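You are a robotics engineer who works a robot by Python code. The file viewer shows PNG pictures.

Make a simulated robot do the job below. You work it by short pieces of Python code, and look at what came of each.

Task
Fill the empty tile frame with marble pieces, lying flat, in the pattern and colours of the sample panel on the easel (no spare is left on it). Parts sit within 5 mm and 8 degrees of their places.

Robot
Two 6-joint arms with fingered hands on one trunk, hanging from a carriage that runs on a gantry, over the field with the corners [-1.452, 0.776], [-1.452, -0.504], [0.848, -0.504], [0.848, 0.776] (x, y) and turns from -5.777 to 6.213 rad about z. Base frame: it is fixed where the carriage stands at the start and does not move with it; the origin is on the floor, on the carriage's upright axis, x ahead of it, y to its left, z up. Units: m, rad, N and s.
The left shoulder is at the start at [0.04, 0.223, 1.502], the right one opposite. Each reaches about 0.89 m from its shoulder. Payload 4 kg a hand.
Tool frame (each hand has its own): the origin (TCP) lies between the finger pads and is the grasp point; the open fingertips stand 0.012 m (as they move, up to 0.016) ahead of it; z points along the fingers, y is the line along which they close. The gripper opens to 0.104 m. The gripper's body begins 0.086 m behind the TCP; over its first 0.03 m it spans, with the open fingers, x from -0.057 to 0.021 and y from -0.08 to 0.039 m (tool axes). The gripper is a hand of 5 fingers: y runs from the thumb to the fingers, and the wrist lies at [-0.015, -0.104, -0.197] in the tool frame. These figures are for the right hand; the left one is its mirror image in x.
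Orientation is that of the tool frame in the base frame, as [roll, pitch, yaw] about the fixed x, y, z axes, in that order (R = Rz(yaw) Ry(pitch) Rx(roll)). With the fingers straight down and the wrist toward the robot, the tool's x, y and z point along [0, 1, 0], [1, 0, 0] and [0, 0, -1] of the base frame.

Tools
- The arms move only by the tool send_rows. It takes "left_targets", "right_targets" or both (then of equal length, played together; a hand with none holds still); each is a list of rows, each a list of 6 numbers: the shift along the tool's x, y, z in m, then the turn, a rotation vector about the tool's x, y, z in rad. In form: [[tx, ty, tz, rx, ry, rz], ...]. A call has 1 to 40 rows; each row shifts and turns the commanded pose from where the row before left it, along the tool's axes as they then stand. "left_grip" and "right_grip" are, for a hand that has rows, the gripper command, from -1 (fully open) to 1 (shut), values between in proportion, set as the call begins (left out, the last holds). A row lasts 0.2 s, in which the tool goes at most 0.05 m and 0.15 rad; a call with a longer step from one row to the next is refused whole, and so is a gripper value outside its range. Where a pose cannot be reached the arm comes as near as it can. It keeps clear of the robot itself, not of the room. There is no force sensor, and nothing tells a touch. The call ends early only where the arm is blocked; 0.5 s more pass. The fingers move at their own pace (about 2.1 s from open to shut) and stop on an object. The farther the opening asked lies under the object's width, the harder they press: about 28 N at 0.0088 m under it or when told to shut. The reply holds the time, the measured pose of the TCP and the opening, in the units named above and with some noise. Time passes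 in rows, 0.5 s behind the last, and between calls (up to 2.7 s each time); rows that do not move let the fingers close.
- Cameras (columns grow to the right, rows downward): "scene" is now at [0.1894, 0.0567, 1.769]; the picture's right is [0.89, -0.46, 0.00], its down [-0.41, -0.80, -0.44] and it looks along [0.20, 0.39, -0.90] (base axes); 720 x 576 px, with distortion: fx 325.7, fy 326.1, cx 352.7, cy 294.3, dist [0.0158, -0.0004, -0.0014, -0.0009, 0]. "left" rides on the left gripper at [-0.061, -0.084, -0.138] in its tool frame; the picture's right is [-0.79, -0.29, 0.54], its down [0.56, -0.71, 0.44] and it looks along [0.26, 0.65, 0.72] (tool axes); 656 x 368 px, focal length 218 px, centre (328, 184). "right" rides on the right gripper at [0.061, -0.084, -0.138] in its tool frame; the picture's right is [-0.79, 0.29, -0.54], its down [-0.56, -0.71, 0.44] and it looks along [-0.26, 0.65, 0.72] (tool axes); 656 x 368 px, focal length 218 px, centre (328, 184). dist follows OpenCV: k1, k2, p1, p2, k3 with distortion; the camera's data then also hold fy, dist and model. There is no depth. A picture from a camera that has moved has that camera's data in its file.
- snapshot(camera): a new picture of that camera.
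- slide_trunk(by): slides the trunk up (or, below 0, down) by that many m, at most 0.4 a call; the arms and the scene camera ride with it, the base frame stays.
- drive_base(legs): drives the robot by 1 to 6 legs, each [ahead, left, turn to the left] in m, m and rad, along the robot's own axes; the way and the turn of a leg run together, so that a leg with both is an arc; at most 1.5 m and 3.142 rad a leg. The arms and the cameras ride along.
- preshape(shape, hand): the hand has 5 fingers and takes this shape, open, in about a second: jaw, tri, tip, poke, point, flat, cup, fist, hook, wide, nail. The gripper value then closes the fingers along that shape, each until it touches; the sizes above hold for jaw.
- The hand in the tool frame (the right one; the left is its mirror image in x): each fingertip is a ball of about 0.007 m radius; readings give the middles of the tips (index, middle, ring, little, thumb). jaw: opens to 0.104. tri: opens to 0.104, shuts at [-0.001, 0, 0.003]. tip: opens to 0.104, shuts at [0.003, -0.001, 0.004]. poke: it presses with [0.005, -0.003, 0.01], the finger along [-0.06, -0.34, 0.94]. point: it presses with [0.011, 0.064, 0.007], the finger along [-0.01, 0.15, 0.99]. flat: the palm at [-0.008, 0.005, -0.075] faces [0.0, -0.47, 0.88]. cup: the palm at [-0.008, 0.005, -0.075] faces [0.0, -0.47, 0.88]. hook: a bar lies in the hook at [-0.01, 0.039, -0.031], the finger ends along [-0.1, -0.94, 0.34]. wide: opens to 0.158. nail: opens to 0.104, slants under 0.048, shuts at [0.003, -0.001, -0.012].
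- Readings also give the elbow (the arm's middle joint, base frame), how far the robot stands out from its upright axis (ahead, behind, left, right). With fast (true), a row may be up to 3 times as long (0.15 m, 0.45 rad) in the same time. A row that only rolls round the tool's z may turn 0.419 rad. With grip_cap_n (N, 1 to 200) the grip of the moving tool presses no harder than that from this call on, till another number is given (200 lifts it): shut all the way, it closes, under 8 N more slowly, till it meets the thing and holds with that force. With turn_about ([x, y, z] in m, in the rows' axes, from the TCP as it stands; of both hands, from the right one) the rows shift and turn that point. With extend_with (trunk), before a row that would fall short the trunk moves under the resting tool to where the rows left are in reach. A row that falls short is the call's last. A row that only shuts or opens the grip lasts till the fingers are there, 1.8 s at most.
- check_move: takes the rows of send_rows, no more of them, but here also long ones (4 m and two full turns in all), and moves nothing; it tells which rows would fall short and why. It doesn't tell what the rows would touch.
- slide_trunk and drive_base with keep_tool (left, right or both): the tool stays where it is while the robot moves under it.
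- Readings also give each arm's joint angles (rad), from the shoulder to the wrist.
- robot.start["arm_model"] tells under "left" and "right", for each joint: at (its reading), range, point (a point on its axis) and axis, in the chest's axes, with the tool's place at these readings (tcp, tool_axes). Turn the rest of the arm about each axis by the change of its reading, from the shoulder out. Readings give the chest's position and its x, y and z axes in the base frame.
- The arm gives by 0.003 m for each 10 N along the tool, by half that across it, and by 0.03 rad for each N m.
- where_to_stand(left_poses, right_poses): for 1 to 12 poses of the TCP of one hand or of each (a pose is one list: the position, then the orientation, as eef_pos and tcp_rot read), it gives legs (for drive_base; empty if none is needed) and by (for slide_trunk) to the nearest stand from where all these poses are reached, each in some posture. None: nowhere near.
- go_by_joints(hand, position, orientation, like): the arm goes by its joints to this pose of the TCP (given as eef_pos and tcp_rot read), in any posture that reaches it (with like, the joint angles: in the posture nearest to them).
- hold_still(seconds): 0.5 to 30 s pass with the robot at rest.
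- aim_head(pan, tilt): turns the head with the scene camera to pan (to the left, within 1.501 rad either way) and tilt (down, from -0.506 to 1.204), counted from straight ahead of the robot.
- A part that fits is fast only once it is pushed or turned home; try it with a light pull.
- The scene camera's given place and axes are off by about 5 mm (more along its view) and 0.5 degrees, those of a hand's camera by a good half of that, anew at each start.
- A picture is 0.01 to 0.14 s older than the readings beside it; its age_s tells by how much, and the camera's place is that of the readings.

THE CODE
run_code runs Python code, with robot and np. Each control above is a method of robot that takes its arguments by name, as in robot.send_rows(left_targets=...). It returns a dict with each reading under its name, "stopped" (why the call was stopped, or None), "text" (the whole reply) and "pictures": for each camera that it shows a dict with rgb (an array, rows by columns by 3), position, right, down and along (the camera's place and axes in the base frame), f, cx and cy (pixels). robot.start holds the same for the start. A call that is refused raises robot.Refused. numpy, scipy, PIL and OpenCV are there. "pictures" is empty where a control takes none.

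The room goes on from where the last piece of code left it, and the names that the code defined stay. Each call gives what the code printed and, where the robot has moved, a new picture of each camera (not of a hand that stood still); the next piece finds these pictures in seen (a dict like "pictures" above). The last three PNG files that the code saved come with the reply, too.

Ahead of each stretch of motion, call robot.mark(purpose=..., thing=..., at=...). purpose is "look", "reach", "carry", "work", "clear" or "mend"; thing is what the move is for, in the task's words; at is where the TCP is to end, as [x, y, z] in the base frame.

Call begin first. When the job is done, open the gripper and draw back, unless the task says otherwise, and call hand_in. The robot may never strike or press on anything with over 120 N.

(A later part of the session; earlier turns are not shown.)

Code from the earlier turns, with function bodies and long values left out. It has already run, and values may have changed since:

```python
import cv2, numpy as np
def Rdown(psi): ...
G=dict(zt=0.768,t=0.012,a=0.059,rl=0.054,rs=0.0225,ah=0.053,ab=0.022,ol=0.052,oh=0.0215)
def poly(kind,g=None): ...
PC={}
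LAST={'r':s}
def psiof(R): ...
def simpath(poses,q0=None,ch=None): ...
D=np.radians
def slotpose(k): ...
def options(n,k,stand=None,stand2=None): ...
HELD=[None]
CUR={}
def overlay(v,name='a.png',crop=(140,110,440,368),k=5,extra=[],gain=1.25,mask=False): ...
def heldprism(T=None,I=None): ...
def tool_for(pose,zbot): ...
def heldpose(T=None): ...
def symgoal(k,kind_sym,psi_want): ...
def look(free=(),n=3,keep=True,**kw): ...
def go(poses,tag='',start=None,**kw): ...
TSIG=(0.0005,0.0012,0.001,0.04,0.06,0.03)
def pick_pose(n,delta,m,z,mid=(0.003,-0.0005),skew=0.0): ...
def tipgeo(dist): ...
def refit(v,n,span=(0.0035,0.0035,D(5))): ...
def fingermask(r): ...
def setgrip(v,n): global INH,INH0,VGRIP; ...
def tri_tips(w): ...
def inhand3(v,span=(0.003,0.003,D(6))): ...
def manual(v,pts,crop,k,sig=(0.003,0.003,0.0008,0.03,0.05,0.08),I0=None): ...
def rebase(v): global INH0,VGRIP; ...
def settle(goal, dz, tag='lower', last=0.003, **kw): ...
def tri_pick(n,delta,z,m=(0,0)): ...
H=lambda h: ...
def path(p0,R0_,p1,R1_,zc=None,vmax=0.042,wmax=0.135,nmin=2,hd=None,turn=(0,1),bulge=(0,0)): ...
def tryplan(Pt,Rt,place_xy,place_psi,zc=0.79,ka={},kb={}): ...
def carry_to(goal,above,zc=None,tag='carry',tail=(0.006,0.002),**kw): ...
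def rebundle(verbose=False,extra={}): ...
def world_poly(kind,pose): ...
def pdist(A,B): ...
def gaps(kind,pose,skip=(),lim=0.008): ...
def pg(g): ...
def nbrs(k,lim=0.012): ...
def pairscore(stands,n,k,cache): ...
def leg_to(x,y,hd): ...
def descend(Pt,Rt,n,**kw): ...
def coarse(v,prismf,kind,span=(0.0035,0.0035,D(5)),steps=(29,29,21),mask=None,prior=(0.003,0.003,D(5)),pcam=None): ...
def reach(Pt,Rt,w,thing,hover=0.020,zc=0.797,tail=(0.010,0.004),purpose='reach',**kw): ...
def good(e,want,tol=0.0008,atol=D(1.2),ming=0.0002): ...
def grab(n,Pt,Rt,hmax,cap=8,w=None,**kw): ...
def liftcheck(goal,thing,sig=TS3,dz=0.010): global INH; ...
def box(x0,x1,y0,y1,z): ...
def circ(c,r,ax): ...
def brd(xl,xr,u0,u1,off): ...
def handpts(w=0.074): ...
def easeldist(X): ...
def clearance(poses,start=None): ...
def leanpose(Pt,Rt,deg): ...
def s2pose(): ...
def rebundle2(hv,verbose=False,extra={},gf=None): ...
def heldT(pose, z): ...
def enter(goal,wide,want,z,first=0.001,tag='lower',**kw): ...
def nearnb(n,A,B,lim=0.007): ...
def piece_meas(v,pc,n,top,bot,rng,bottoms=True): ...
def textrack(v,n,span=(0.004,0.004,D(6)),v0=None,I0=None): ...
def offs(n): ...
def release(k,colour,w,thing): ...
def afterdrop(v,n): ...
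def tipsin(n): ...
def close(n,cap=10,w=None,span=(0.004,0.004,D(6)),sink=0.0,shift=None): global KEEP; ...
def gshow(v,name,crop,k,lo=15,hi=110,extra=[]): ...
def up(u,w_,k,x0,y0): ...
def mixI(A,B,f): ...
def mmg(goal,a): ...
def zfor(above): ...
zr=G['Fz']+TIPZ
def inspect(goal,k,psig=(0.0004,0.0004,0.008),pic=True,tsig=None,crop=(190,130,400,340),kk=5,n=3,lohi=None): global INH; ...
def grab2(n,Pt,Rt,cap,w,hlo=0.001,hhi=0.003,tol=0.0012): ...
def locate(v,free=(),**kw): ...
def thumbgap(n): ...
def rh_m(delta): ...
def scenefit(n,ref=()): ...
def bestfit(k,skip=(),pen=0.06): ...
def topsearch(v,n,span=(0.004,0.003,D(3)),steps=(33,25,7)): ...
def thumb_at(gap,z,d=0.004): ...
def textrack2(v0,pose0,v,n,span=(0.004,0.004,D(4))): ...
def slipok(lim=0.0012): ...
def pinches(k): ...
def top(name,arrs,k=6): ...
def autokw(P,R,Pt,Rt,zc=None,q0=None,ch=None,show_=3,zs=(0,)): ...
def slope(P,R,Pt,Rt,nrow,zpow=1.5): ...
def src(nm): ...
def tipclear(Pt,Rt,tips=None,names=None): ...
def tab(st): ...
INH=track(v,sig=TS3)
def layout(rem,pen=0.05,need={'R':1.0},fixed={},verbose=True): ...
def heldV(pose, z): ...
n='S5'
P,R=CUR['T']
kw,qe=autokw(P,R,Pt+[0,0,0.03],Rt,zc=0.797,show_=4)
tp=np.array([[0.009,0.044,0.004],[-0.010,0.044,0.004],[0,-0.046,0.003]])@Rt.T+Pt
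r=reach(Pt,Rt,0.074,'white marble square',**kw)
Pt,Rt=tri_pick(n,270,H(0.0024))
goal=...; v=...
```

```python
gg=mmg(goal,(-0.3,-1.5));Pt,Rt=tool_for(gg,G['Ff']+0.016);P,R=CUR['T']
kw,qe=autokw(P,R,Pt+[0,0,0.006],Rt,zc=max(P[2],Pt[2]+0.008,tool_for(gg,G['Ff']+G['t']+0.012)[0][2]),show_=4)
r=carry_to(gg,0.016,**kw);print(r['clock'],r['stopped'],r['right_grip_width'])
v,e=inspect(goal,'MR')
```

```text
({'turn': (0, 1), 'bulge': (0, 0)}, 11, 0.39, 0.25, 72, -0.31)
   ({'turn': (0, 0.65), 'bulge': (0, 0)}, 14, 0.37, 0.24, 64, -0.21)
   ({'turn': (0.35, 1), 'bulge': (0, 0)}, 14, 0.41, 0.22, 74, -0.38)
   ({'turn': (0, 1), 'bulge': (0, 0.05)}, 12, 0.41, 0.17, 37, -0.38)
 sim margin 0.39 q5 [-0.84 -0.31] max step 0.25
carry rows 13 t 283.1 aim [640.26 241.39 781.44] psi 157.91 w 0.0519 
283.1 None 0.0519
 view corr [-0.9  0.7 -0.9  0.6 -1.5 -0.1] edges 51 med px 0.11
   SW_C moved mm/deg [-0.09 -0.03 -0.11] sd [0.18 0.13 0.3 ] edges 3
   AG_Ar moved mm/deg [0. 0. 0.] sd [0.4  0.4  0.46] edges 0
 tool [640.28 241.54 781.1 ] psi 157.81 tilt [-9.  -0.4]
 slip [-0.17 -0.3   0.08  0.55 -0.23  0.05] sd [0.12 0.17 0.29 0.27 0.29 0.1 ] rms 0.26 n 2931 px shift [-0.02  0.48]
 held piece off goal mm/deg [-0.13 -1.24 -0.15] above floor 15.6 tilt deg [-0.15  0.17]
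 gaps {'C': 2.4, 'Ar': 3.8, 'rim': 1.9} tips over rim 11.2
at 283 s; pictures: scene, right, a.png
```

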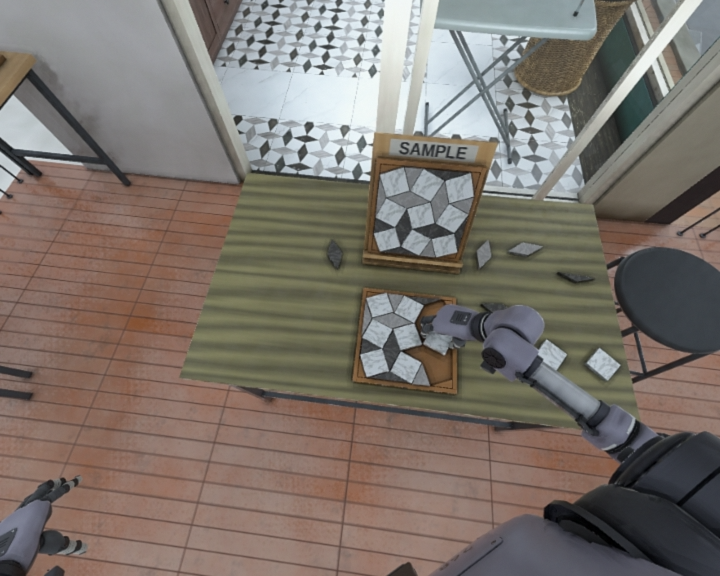

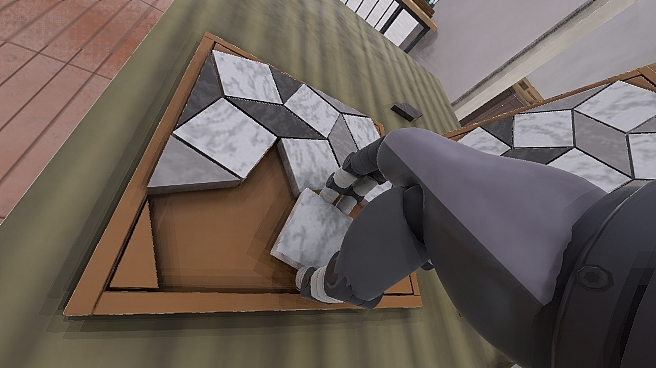

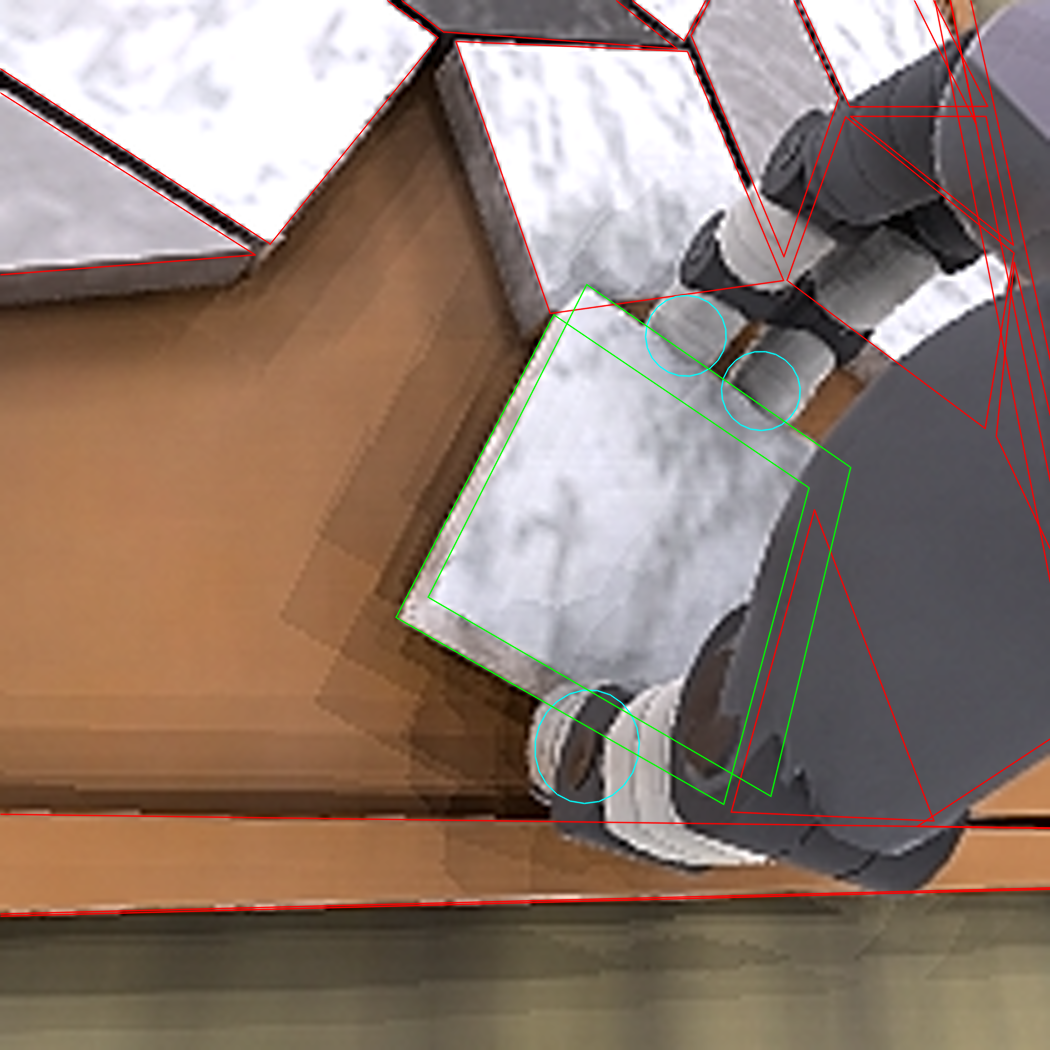

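```python
r=enter(goal,(-0.1,-0.6),(0.1,0.2),zr+0.0008);print(r['clock'],r['right_grip_width'])
v,e=inspect(goal,'MR',pic=False);P,R=CUR['T']
tp=np.array(LAST['r']['right_fingertips'])[[0,1,4]];to=tp+np.array([[0,0.0055,0],[0,0.0055,0],[0,-0.0055,0]]);print(tipclear(P,R),tipclear(P,R,to))
```

```text
lower rows 3 t 284.1 aim [640.51 242.98 770.67] psi 157.95 w 0.0519 
284.1 0.0519
 view corr [-0.3 -0.1 -1.3  0.9  0.1  0.3] edges 57 med px 0.14
   SW_C moved mm/deg [-0.21 -0.06 -0.03] sd [0.14 0.13 0.29] edges 4
   AG_Ar moved mm/deg [0. 0. 0.] sd [0.4  0.4  0.46] edges 0
 tool [641.7  242.97 771.56] psi 157.78 tilt [-9.1 -1. ]
 slip [-0.16 -0.3   0.06  0.51 -0.22  0.05] sd [0.12 0.18 0.29 0.28 0.29 0.11] rms 0.27 n 2931 px shift [-0.01  0.48]
 held piece off goal mm/deg [ 1.29  0.18 -0.18] above floor 6.1 tilt deg [-0.11  0.2 ]
 gaps {'C': 3.9, 'Ar': 2.0, 'rim': 0.5} tips over rim 1.7
[('SW_C', 8.0), ('AG_Ar', 16.2), ('AG_Ar', 24.4)] [('SW_C', 4.3), ('SW_C', 16.0), ('AG_Ar', 26.0)]
at 284 s; pictures: scene, right
```

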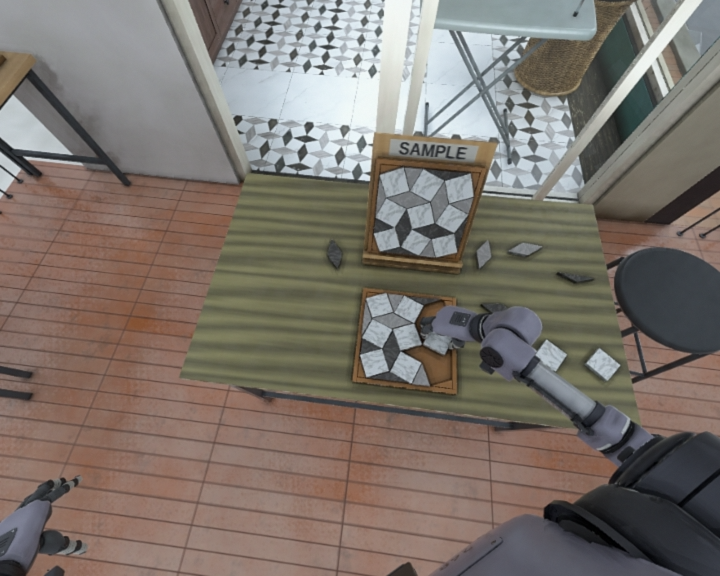

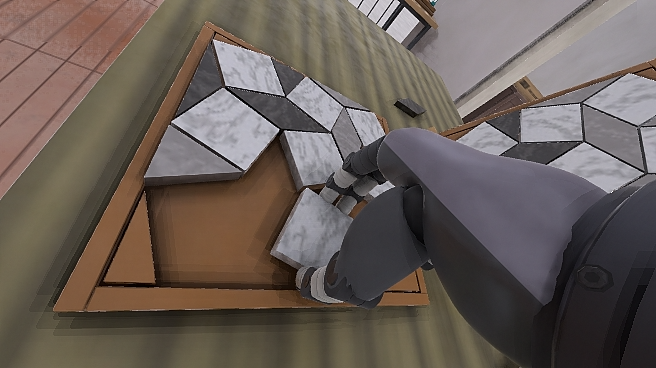

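```python
r=go([heldT(mmg(goal,(0.25,0.2)),zr+0.0003)],'adjust')
v,e=inspect(goal,'MR',pic=False);g=gaps('S',heldpose()[0]);o_=(heldpose()[0]-goal)*1000
if min(g.values())>0.0007 and heldpose()[1]-G['Ff']<0.0055 and -0.8<o_[0] and abs(o_[1])<1.2:
    v=release('MR','W',0.063,'white marble square');overlay(v,crop=(190,130,400,340),k=5,gain=1.3)
```

```text
adjust rows 1 t 284.7 aim [640.66 242.99 770.17] psi 157.95 w 0.0519 
 view corr [-1.1  0.2  0.  -0.7  0.2  0.3] edges 54 med px 0.13
   SW_C moved mm/deg [ 0.01  0.04 -0.01] sd [0.14 0.13 0.29] edges 4
   AG_Ar moved mm/deg [0. 0. 0.] sd [0.4  0.4  0.46] edges 0
 tool [640.68 242.05 770.57] psi 158.30 tilt [-8.6 -0.3]
 slip [-0.15 -0.32  0.05  0.57 -0.23  0.04] sd [0.12 0.18 0.29 0.27 0.29 0.11] rms 0.26 n 2931 px shift [-0.03  0.49]
 held piece off goal mm/deg [ 0.29 -0.76  0.35] above floor 5.1 tilt deg [-0.19  0.17]
 gaps {'C': 3.0, 'Ar': 3.0, 'rim': 1.6} tips over rim 0.7
open 286.2 0.063 [[0.0095, 0.0384, 0.0041], [-0.0106, 0.0385, 0.0042], [-0.0006, -0.0406, 0.0029]]
 view corr [-0.9  0.3  0.2 -0.3  0.1  0.4] edges 54 med px 0.12
 tool [640.64 242.35 770.86] psi 158.29 tilt [-9.  -1.1]
  veining SW_MR [0.15 0.49 0.28] rms 0.37 n 1855
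  by veining [ 0.44 -0.28  0.63]
 view corr [-0.9  0.3  0.1 -0.3 -0.2  0.2] edges 56 med px 0.12
   SW_MR moved mm/deg [ 0.1  -0.05 -0.25] sd [0.1  0.12 0.22] edges 3
   SW_C moved mm/deg [0.01 0.01 0.02] sd [0.15 0.13 0.29] edges 4
   AG_Ar moved mm/deg [0. 0. 0.] sd [0.4  0.4  0.46] edges 0
   SW_C [ 0.12 -0.21 -0.06]
   AG_Ab [ 1.95 -1.3  -0.16]
   SW_BM [ 0.75 -1.17 -0.31]
   AG_At [ 0.93 -1.28 -0.15]
   AD_Al [ 1.17 -0.7   1.15]
   SW_TM [ 0.64 -1.67 -0.94]
   SW_ML [ 0.13 -0.92 -0.02]
   OD_Ob [ 0.4  -0.33 -0.17]
   OG_Ol [-1.52 -0.67  0.07]
   SW_TL [-0.97  0.76  0.14]
   RG_Rtl [-3.69 -0.74 -0.16]
   SW_BL [-0.19  0.41 -0.09]
   RD_Rbl [ 0.84 -0.92 -1.41]
   OD_Ot [ 0.38 -0.94  1.66]
   AG_Ar [ 0.68  0.54 -1.02]
   SW_MR [ 0.54 -0.33  0.38]
 gaps {'C': 3.2, 'Ar': 2.4, 'rim': 1.4}
at 286 s; pictures: scene, right, a.png
```

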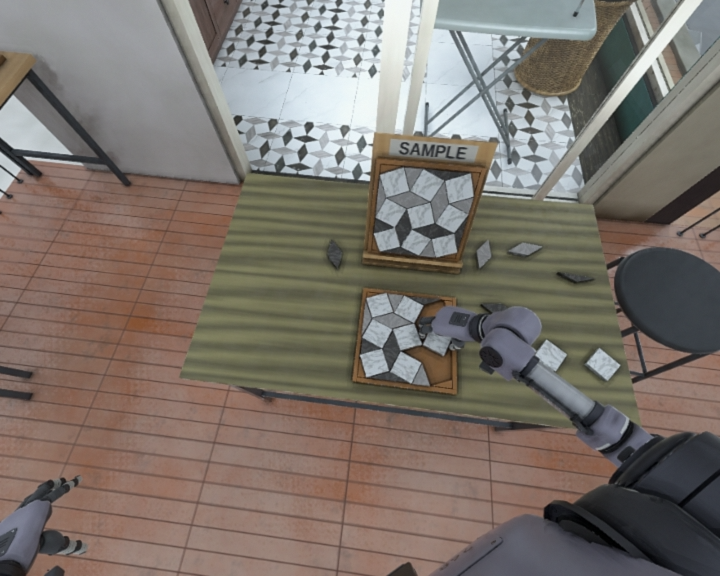

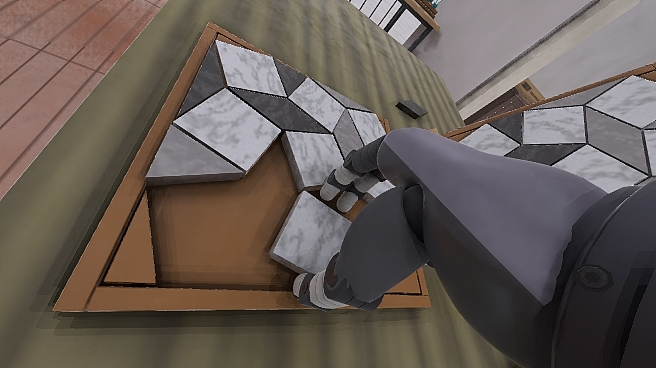

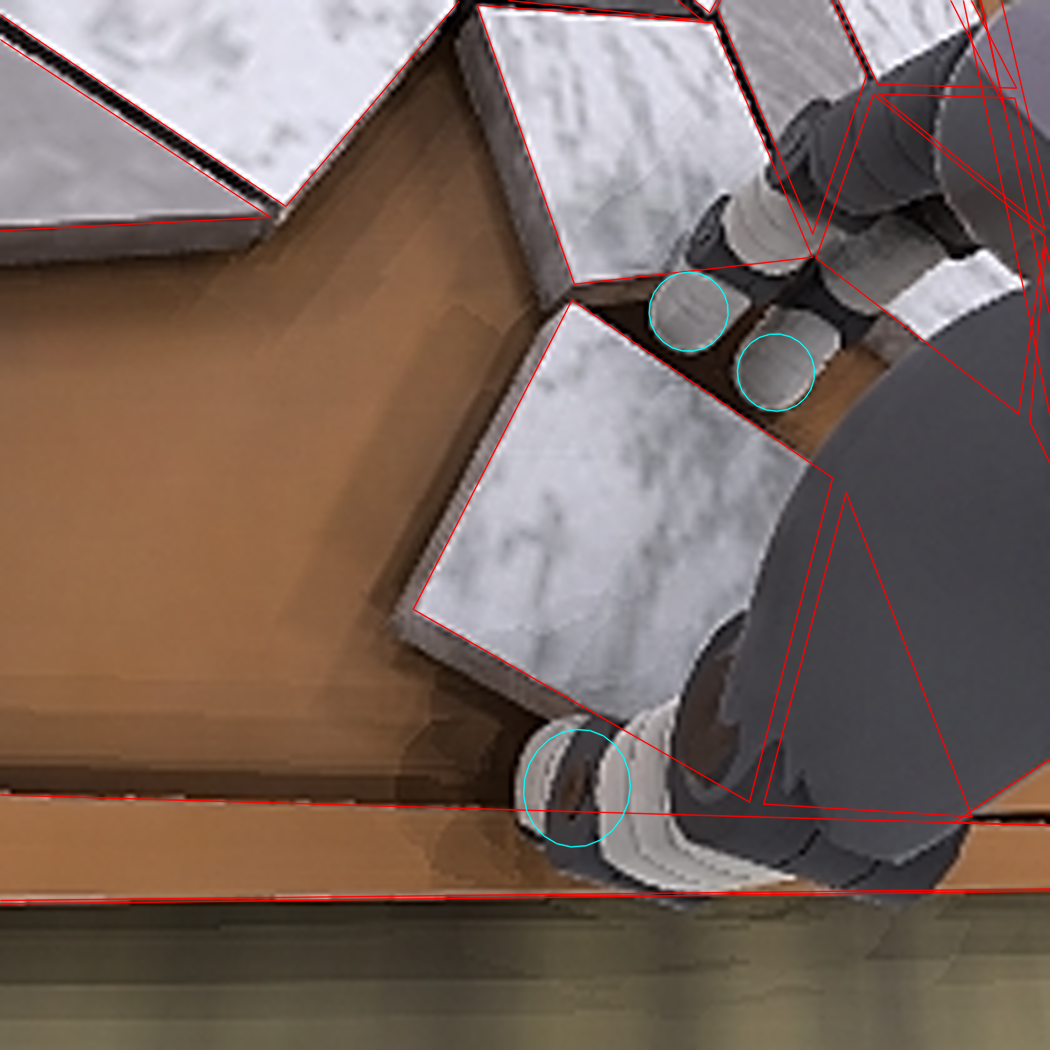

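```python
n='S7';Pt,Rt=tri_pick(n,180+270,H(0.0026));P,R=CUR['T'];print(Pt,np.degrees(psiof(Rt)))
kw,qe=autokw(P,R,Pt+[0,0,0.03],Rt,zc=0.797,show_=5)
Q,E=simpath([(Pt+[0,0,0.02],Rt),(Pt,Rt)],qe);print(np.round(Q,2),E)
g_=slotpose('TR');kw2,qe2=autokw(Pt+[0,0,0.01],Rt,np.r_[g_[:2],0.787],Rdown(D(202.5)),zc=0.79,q0=Q[-1],show_=5)
```

```text
[1.0552 0.2323 0.7587] -131.83704687546506
   ({'turn': (0, 0.4), 'bulge': (0, 0)}, 18, 0.24, 0.23, 132, -0.67)
   ({'turn': (0, 0.65), 'bulge': (-0.05, 0)}, 17, 0.24, 0.25, 132, -0.65)
   ({'turn': (0, 0.65), 'bulge': (0, 0.05)}, 16, 0.3, 0.33, 128, -0.6)
   ({'turn': (0, 0.4), 'bulge': (0.05, 0)}, 17, 0.25, 0.33, 132, -0.52)
   ({'turn': (0, 0.4), 'bulge': (0, 0.05)}, 19, 0.3, 0.22, 125, -0.73)
[[-0.57  1.17  0.    0.94  1.99 -1.46 -2.7 ]
 [-0.43  1.09  0.    0.83  1.84 -1.52 -2.73]] [0. 0.]
   ({'turn': (0, 1), 'bulge': (0, 0)}, 13, 0.3, 0.16, 62, -1.11)
   ({'turn': (0, 0.65), 'bulge': (0, 0)}, 13, 0.3, 0.19, 62, -0.98)
   ({'turn': (0.35, 1), 'bulge': (0, 0)}, 13, 0.3, 0.16, 62, -1.23)
   ({'turn': (0.6, 1), 'bulge': (0, 0)}, 13, 0.3, 0.15, 62, -1.24)
   ({'turn': (0, 0.4), 'bulge': (0, 0)}, 13, 0.3, 0.21, 62, -0.88)
at 286 s; pictures: none, as the robot has not moved
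```

```python
r=reach(Pt,Rt,0.069,'white marble square',turn=(0,0.65),bulge=(-0.05,0));print(r['clock'],r['stopped'],r['right_grip_width'])
v=look([n],rngs=(5,2.5,1.2));overlay(v,gain=1.3);print(tipsin(n).tolist())
```

```text
sim margin 0.24 q5 [-1.46 -0.65] max step 0.25
reach rows 19 t 290.4 aim [1055.23  232.3   778.73] psi -131.84 w 0.0686 
290.4 None 0.0686
 view corr [ 0.  -0.  -0.1  0.   0.   0. ] edges 3 med px 0.04
   S7 moved mm/deg [-0.35 -0.27  0.17] sd [0.85 0.86 0.3 ] edges 3
 tool [1054.78  231.93  777.87] psi -132.19 tilt [-7.3 -2.3]
[[-9.2, 41.6, 29.4], [10.1, 41.9, 30.0], [-0.4, -42.1, 29.9]]
at 290 s; pictures: scene, right, a.png
```

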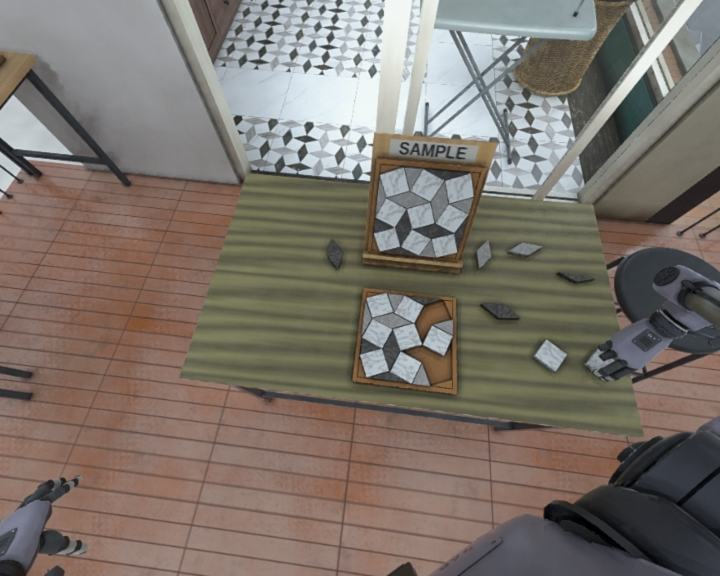

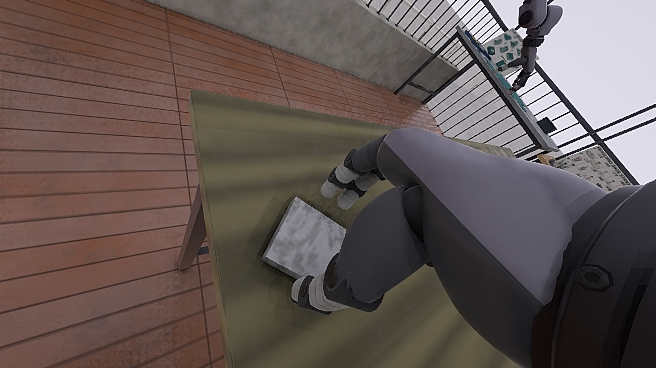

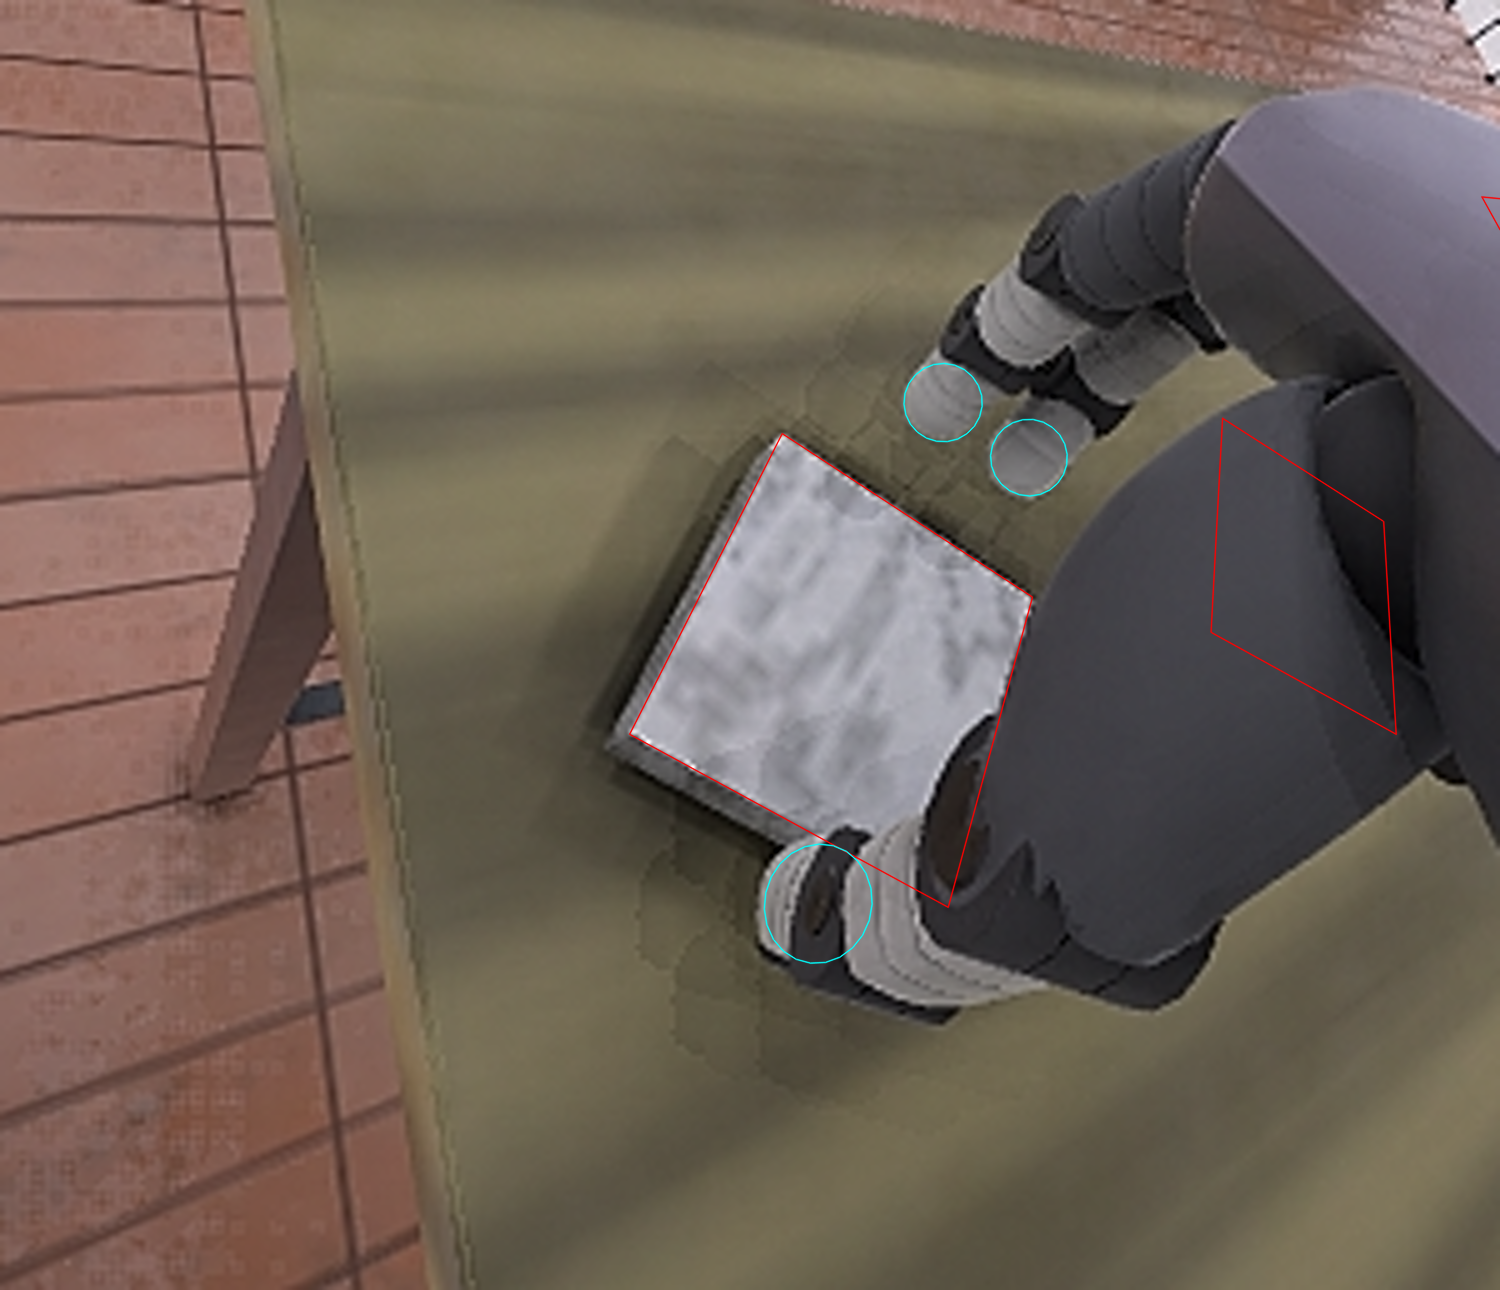

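```python
Pt,Rt=tri_pick(n,450,H(0.0024))
v=grab2(n,Pt,Rt,10,None,hlo=0.0015,hhi=0.0031,tol=0.003)
if HELD[0] and INH['p'][2]<0.0033:
    goal=symgoal('TR',[0,90,180,270],D(202));print(goal,np.degrees(psiof(tool_for(goal,0.76)[1])))
    v=liftcheck(goal,'white marble square',sig=TSIG);print(slipok(),INH['p']*1000)
overlay(v,crop=(200,130,380,330),k=5,gain=1.3,extra=heldprism() if HELD[0] else [])
```

```text
down rows 3 t 291.3 aim [1054.88  232.03  758.53] psi -131.67 w 0.0686 
 view corr [ 0.6 -0.4 -0.7 -0.6  0.2  1. ] edges 6 med px 0.07
   S7 moved mm/deg [ 0.01  0.07 -0.07] sd [0.28 0.27 0.19] edges 3
 tool [1054.49  231.42  757.81] psi -131.79 tilt [ 0.8 -1.2]
 off aim [-0.39 -0.61 -0.72] tips over table 1.7
 tips [[-9.7, 42.1, 9.1], [9.6, 42.6, 9.7], [-0.2, -41.5, 10.1]]
close 293.0 0.0525 [[0.0092, 0.033, 0.0038], [-0.01, 0.0336, 0.0046], [0.0005, -0.0349, 0.0031]]
 view corr [ 0.  -0.2 -0.   0.2  0.  -0. ] edges 3 med px 0.15
 tool [1054.83  231.42  757.11] psi -131.69 tilt [ 2.  -0.1]
  coarse S7 [ 0.29 -0.29 -0.6 ] score 10.1 5
 view corr [ 0.3 -0.3 -0.5 -0.1  0.4  0.5] edges 6 med px 0.10
   S7 moved mm/deg [-0.09  0.05  0.  ] sd [0.65 0.55 0.27] edges 3
 in hand [-0.29 -0.72  1.24] yaw -179.40
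 pushed by [ 0.2  -0.23 -0.6 ] tips [[-9.8, 33.6, 9.4], [9.3, 34.4, 8.6], [-0.4, -34.2, 10.2]]
[0.641  0.3209 1.9634] -156.8994878784766
lift rows 2 t 294.0 aim [1054.86  231.63  767.7 ] psi -131.73 w 0.0525 
[[0.0092, 0.033, 0.0038], [-0.01, 0.0336, 0.0046], [0.0005, -0.0349, 0.0031]]
 view corr [ 0.  -0.1 -0.   0.5  0.2 -0.4] edges 1 med px 0.03
 tool [1054.08  229.73  767.37] psi -131.70 tilt [ 5.3 -0.2]
 slip [ 0.   -0.03  0.02 -0.22  0.31  0.01] sd [0.06 0.09 0.15 0.13 0.14 0.05] rms 0.09 n 2886 px shift [0.   0.01]
True [-0.2868 -0.7456  1.2579]
at 294 s; pictures: scene, right, a.png
```

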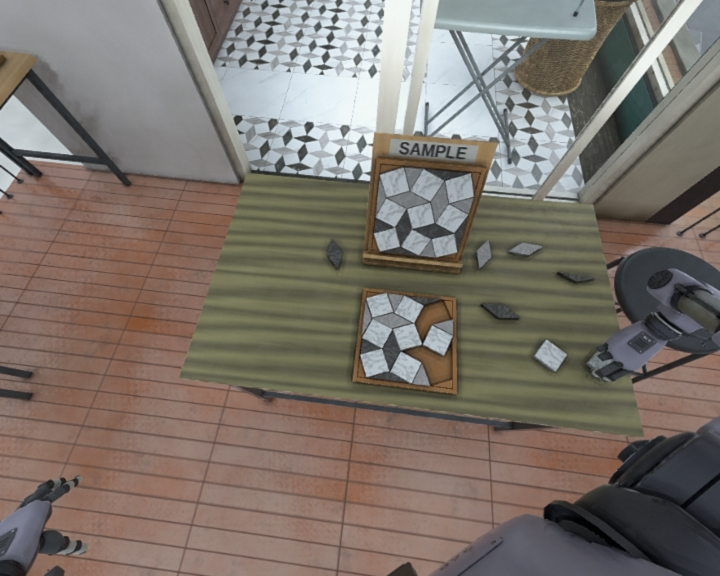

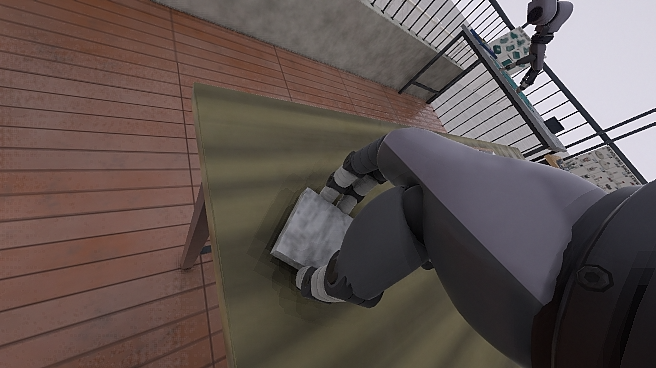

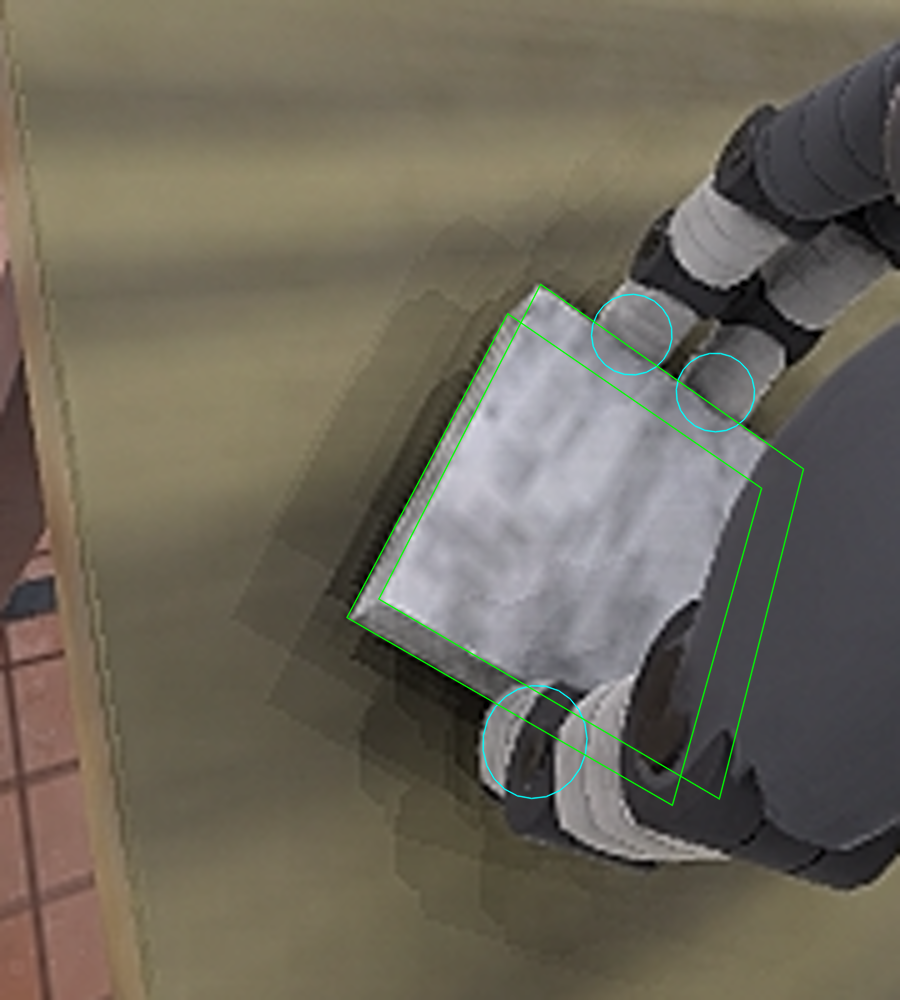

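```python
bf=bestfit('TR',pen=0.25)
gg=mmg(goal,(-0.5,-0.4,-0.3));print(pg(gaps('S',gg)));Pt,Rt=tool_for(gg,G['Ff']+0.015);P,R=CUR['T']
kw,qe=autokw(P,R,Pt+[0,0,0.006],Rt,zc=max(P[2],Pt[2]+0.008,tool_for(gg,G['Ff']+G['t']+0.012)[0][2]),show_=4)
r=carry_to(gg,0.015,**kw);print(r['clock'],r['stopped'],r['right_grip_width'])
v,e=inspect(goal,'TR',n=5)
```

```text
best pose in TR [-0.22 -0.2  -0.11] {'TM': 2.3, 'Ot': 1.1, 'Ar': 1.1, 'MR': 3.0, 'rim': 2.0, 'fill': 1.8}
{'TM': 2.0, 'Ot': 1.1, 'Ar': 1.1, 'MR': 2.9, 'rim': 2.3, 'fill': 2.1}
   ({'turn': (0, 1), 'bulge': (0, 0)}, 13, 0.31, 0.16, 63, -1.1)
   ({'turn': (0, 0.65), 'bulge': (0, 0)}, 13, 0.31, 0.19, 63, -0.97)
   ({'turn': (0.35, 1), 'bulge': (0, 0)}, 13, 0.31, 0.16, 63, -1.22)
   ({'turn': (0.6, 1), 'bulge': (0, 0)}, 13, 0.31, 0.15, 63, -1.22)
 sim margin 0.31 q5 [-1.45 -1.1 ] max step 0.16
carry rows 15 t 297.4 aim [639.87 319.94 780.42] psi -157.19 w 0.0519 
297.4 None 0.0519
 view corr [ 0.7  1.1  0.2 -0.6  0.4 -0.5] edges 50 med px 0.14
   SW_TM moved mm/deg [0. 0. 0.] sd [0.4  0.4  0.46] edges 0
   OD_Ot moved mm/deg [0. 0. 0.] sd [0.4  0.4  0.46] edges 0
   AG_Ar moved mm/deg [-0.25 -0.14 -0.11] sd [0.1  0.16 0.27] edges 2
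   SW_MR moved mm/deg [0.07 0.02 0.23] sd [0.09 0.12 0.19] edges 4
 tool [641.82 319.31 782.03] psi -156.93 tilt [2.9 9.6]
 slip [-0.17  0.02  0.62 -0.52  0.45 -0.27] sd [0.13 0.2  0.32 0.3  0.33 0.13] rms 0.25 n 2886 px shift [-0.19  0.34]
 held piece off goal mm/deg [ 1.33 -0.87  0.24] above floor 16.0 tilt deg [0.23 0.02]
 gaps {'TM': 3.3, 'Ot': 2.5, 'Ar': -0.3, 'MR': 2.5, 'rim': 0.4, 'fill': 0.5} tips over rim 12.2
at 297 s; pictures: scene, right, a.png
```

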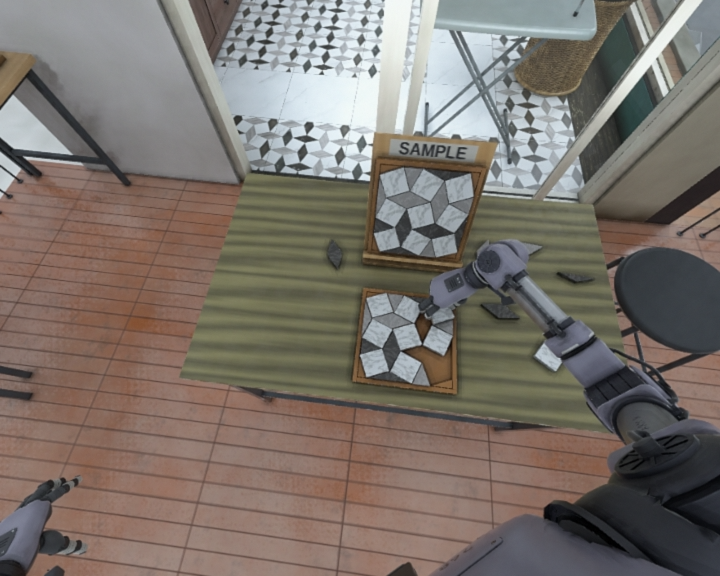

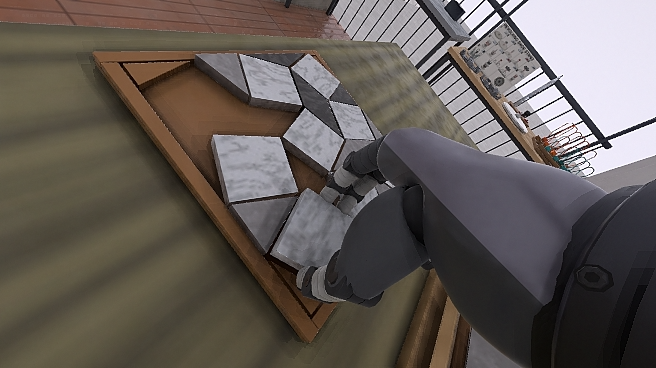

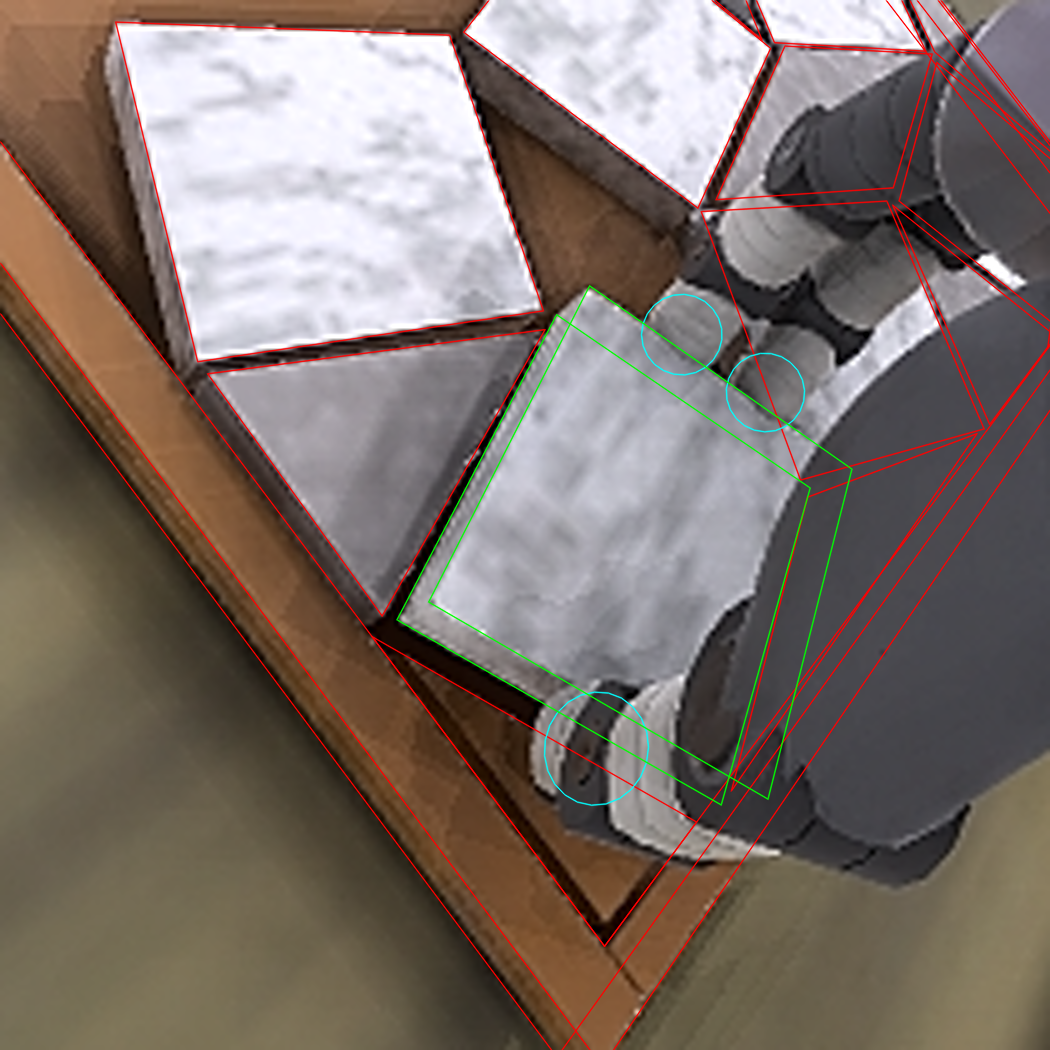

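```python
r=go([heldT(mmg(goal,(-0.3,-0.4,-0.2)),zfor(0.0136))],'align')
v,e=inspect(goal,'TR',n=5,pic=False)
```

```text
align rows 1 t 297.9 aim [640.18 319.78 779.62] psi -157.37 w 0.0519 
 view corr [ 0.6 -0.8  0.3  0.6 -0.7 -0. ] edges 50 med px 0.13
   SW_TM moved mm/deg [0. 0. 0.] sd [0.4  0.4  0.46] edges 0
   OD_Ot moved mm/deg [0. 0. 0.] sd [0.4  0.4  0.46] edges 0
   AG_Ar moved mm/deg [0.01 0.14 0.02] sd [0.1  0.16 0.27] edges 2
   SW_MR moved mm/deg [0.04 0.1  0.09] sd [0.09 0.12 0.19] edges 4
 tool [638.86 320.23 778.6 ] psi -157.35 tilt [2.  7.9]
 slip [-0.15  0.13  0.85 -0.77  0.35 -0.16] sd [0.12 0.19 0.31 0.3  0.32 0.13] rms 0.25 n 2886 px shift [-0.31  0.27]
 held piece off goal mm/deg [-1.72 -0.02 -0.29] above floor 12.3 tilt deg [0.56 0.11]
 gaps {'TM': 1.0, 'Ot': 0.3, 'Ar': 1.8, 'MR': 3.7, 'rim': 1.9, 'fill': 3.0} tips over rim 8.7
at 298 s; pictures: scene, right
```

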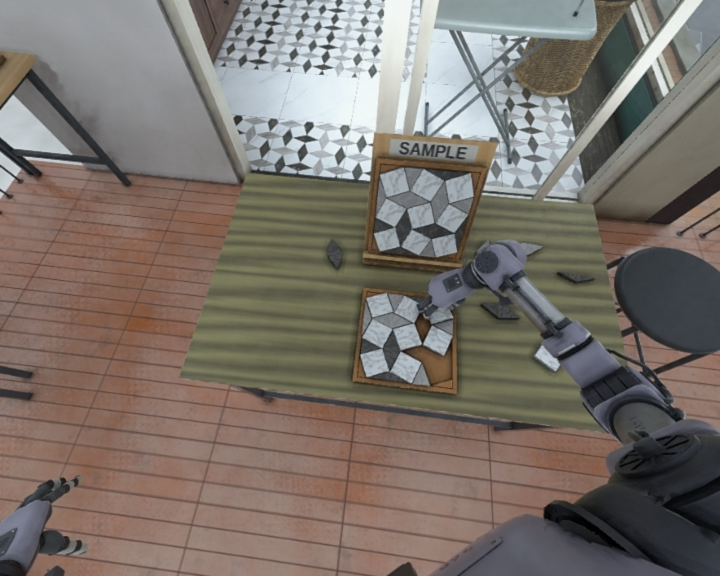

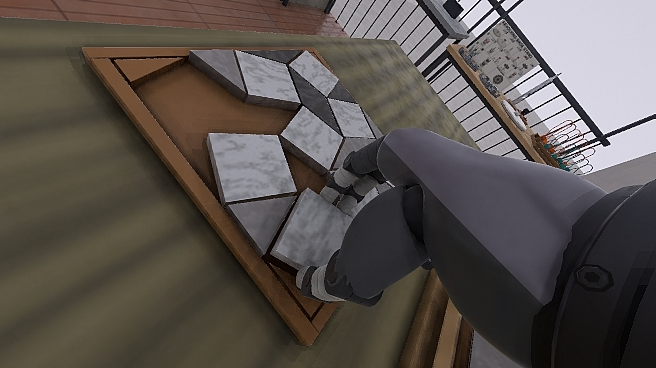

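```python
hp_=heldpose()[0];o_=(hp_-goal)*1000;w_=(o_[0]+0.85,o_[1]-0.35,-0.2)
z0=CUR['T'][0][2]
r=go([heldT(mmg(goal,w_),z0+0.0002),heldT(mmg(goal,w_),z0-0.003)],'enter')
v,e=inspect(goal,'TR',n=5,crop=(230,160,370,310),kk=7)
```

```text
enter rows 2 t 298.8 aim [639.71 319.88 775.6 ] psi -157.26 w 0.0519 
 view corr [ 0.3  0.3  0.2 -0.6 -0.9 -1.4] edges 50 med px 0.13
   SW_TM moved mm/deg [0. 0. 0.] sd [0.4  0.4  0.46] edges 0
   OD_Ot moved mm/deg [0. 0. 0.] sd [0.4  0.4  0.46] edges 0
   AG_Ar moved mm/deg [-0.    0.03 -0.01] sd [0.1  0.16 0.27] edges 2
   SW_MR moved mm/deg [-0.   -0.    0.05] sd [0.09 0.12 0.19] edges 4
 tool [640.   320.29 776.83] psi -157.36 tilt [2.3 8.2]
 slip [-0.15  0.12  0.84 -0.79  0.38 -0.16] sd [0.12 0.19 0.31 0.29 0.32 0.12] rms 0.25 n 2886 px shift [-0.31  0.28]
 held piece off goal mm/deg [-0.56  0.05 -0.3 ] above floor 10.6 tilt deg [0.54 0.13]
 gaps {'TM': 2.1, 'Ot': 0.7, 'Ar': 1.4, 'MR': 3.3, 'rim': 1.8, 'fill': 1.9} tips over rim 7.0
at 299 s; pictures: scene, a.png
```

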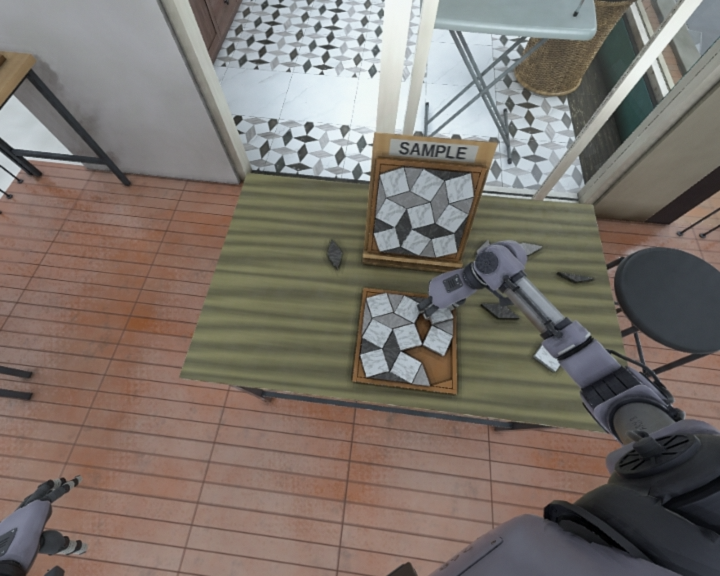

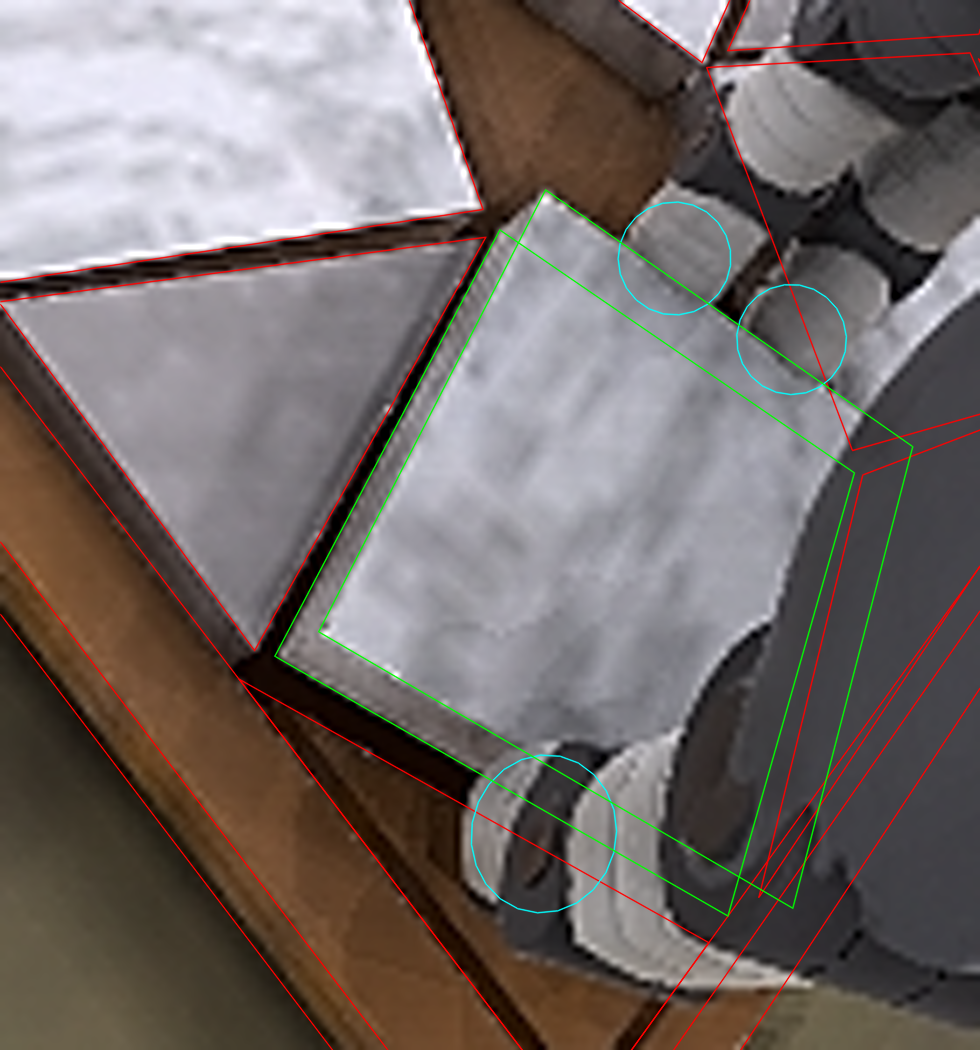

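```python
Pt,Rt=heldT(mmg(goal,(-0.15,-0.1,-0.3)),zr+0.0008)
tp=np.array(LAST['r']['right_fingertips'])[[0,1,4]];to=tp+np.array([[0,0.0055,0],[0,0.0055,0],[0,-0.0055,0]]);print(tipclear(Pt,Rt),tipclear(Pt,Rt,to))
r=go([(Pt+[0,0,0.0025],Rt),(Pt+[0,0,0.0004],Rt)],'lower')
v,e=inspect(goal,'TR',n=5,pic=False)
```

```text
[('AG_Ar', 14.0), ('SW_TM', 3.6), ('AG_Ar', 24.3)] [('SW_TM', 14.0), ('SW_TM', -0.1), ('AG_Ar', 25.6)]
lower rows 2 t 299.5 aim [640.41 320.15 771.07] psi -157.36 w 0.0519 
 view corr [-0.4 -0.4  1.2  1.6 -0.7 -1.3] edges 50 med px 0.15
   SW_TM moved mm/deg [0. 0. 0.] sd [0.4  0.4  0.46] edges 0
   OD_Ot moved mm/deg [0. 0. 0.] sd [0.4  0.4  0.46] edges 0
   AG_Ar moved mm/deg [-0.03 -0.08  0.01] sd [0.11 0.16 0.26] edges 2
   SW_MR moved mm/deg [-0.01 -0.04  0.04] sd [0.09 0.12 0.19] edges 4
 tool [639.95 321.83 770.58] psi -157.37 tilt [2.1 9.3]
 slip [-0.12  0.11  0.86 -0.74  0.4  -0.08] sd [0.13 0.2  0.32 0.3  0.33 0.13] rms 0.25 n 2886 px shift [-0.35  0.26]
 held piece off goal mm/deg [-0.59  1.56 -0.39] above floor 4.3 tilt deg [0.5  0.07]
 gaps {'TM': 2.7, 'Ot': -0.8, 'Ar': 2.9, 'MR': 4.9, 'rim': 0.3, 'fill': 1.3} tips over rim 0.7
at 300 s; pictures: scene, right
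```

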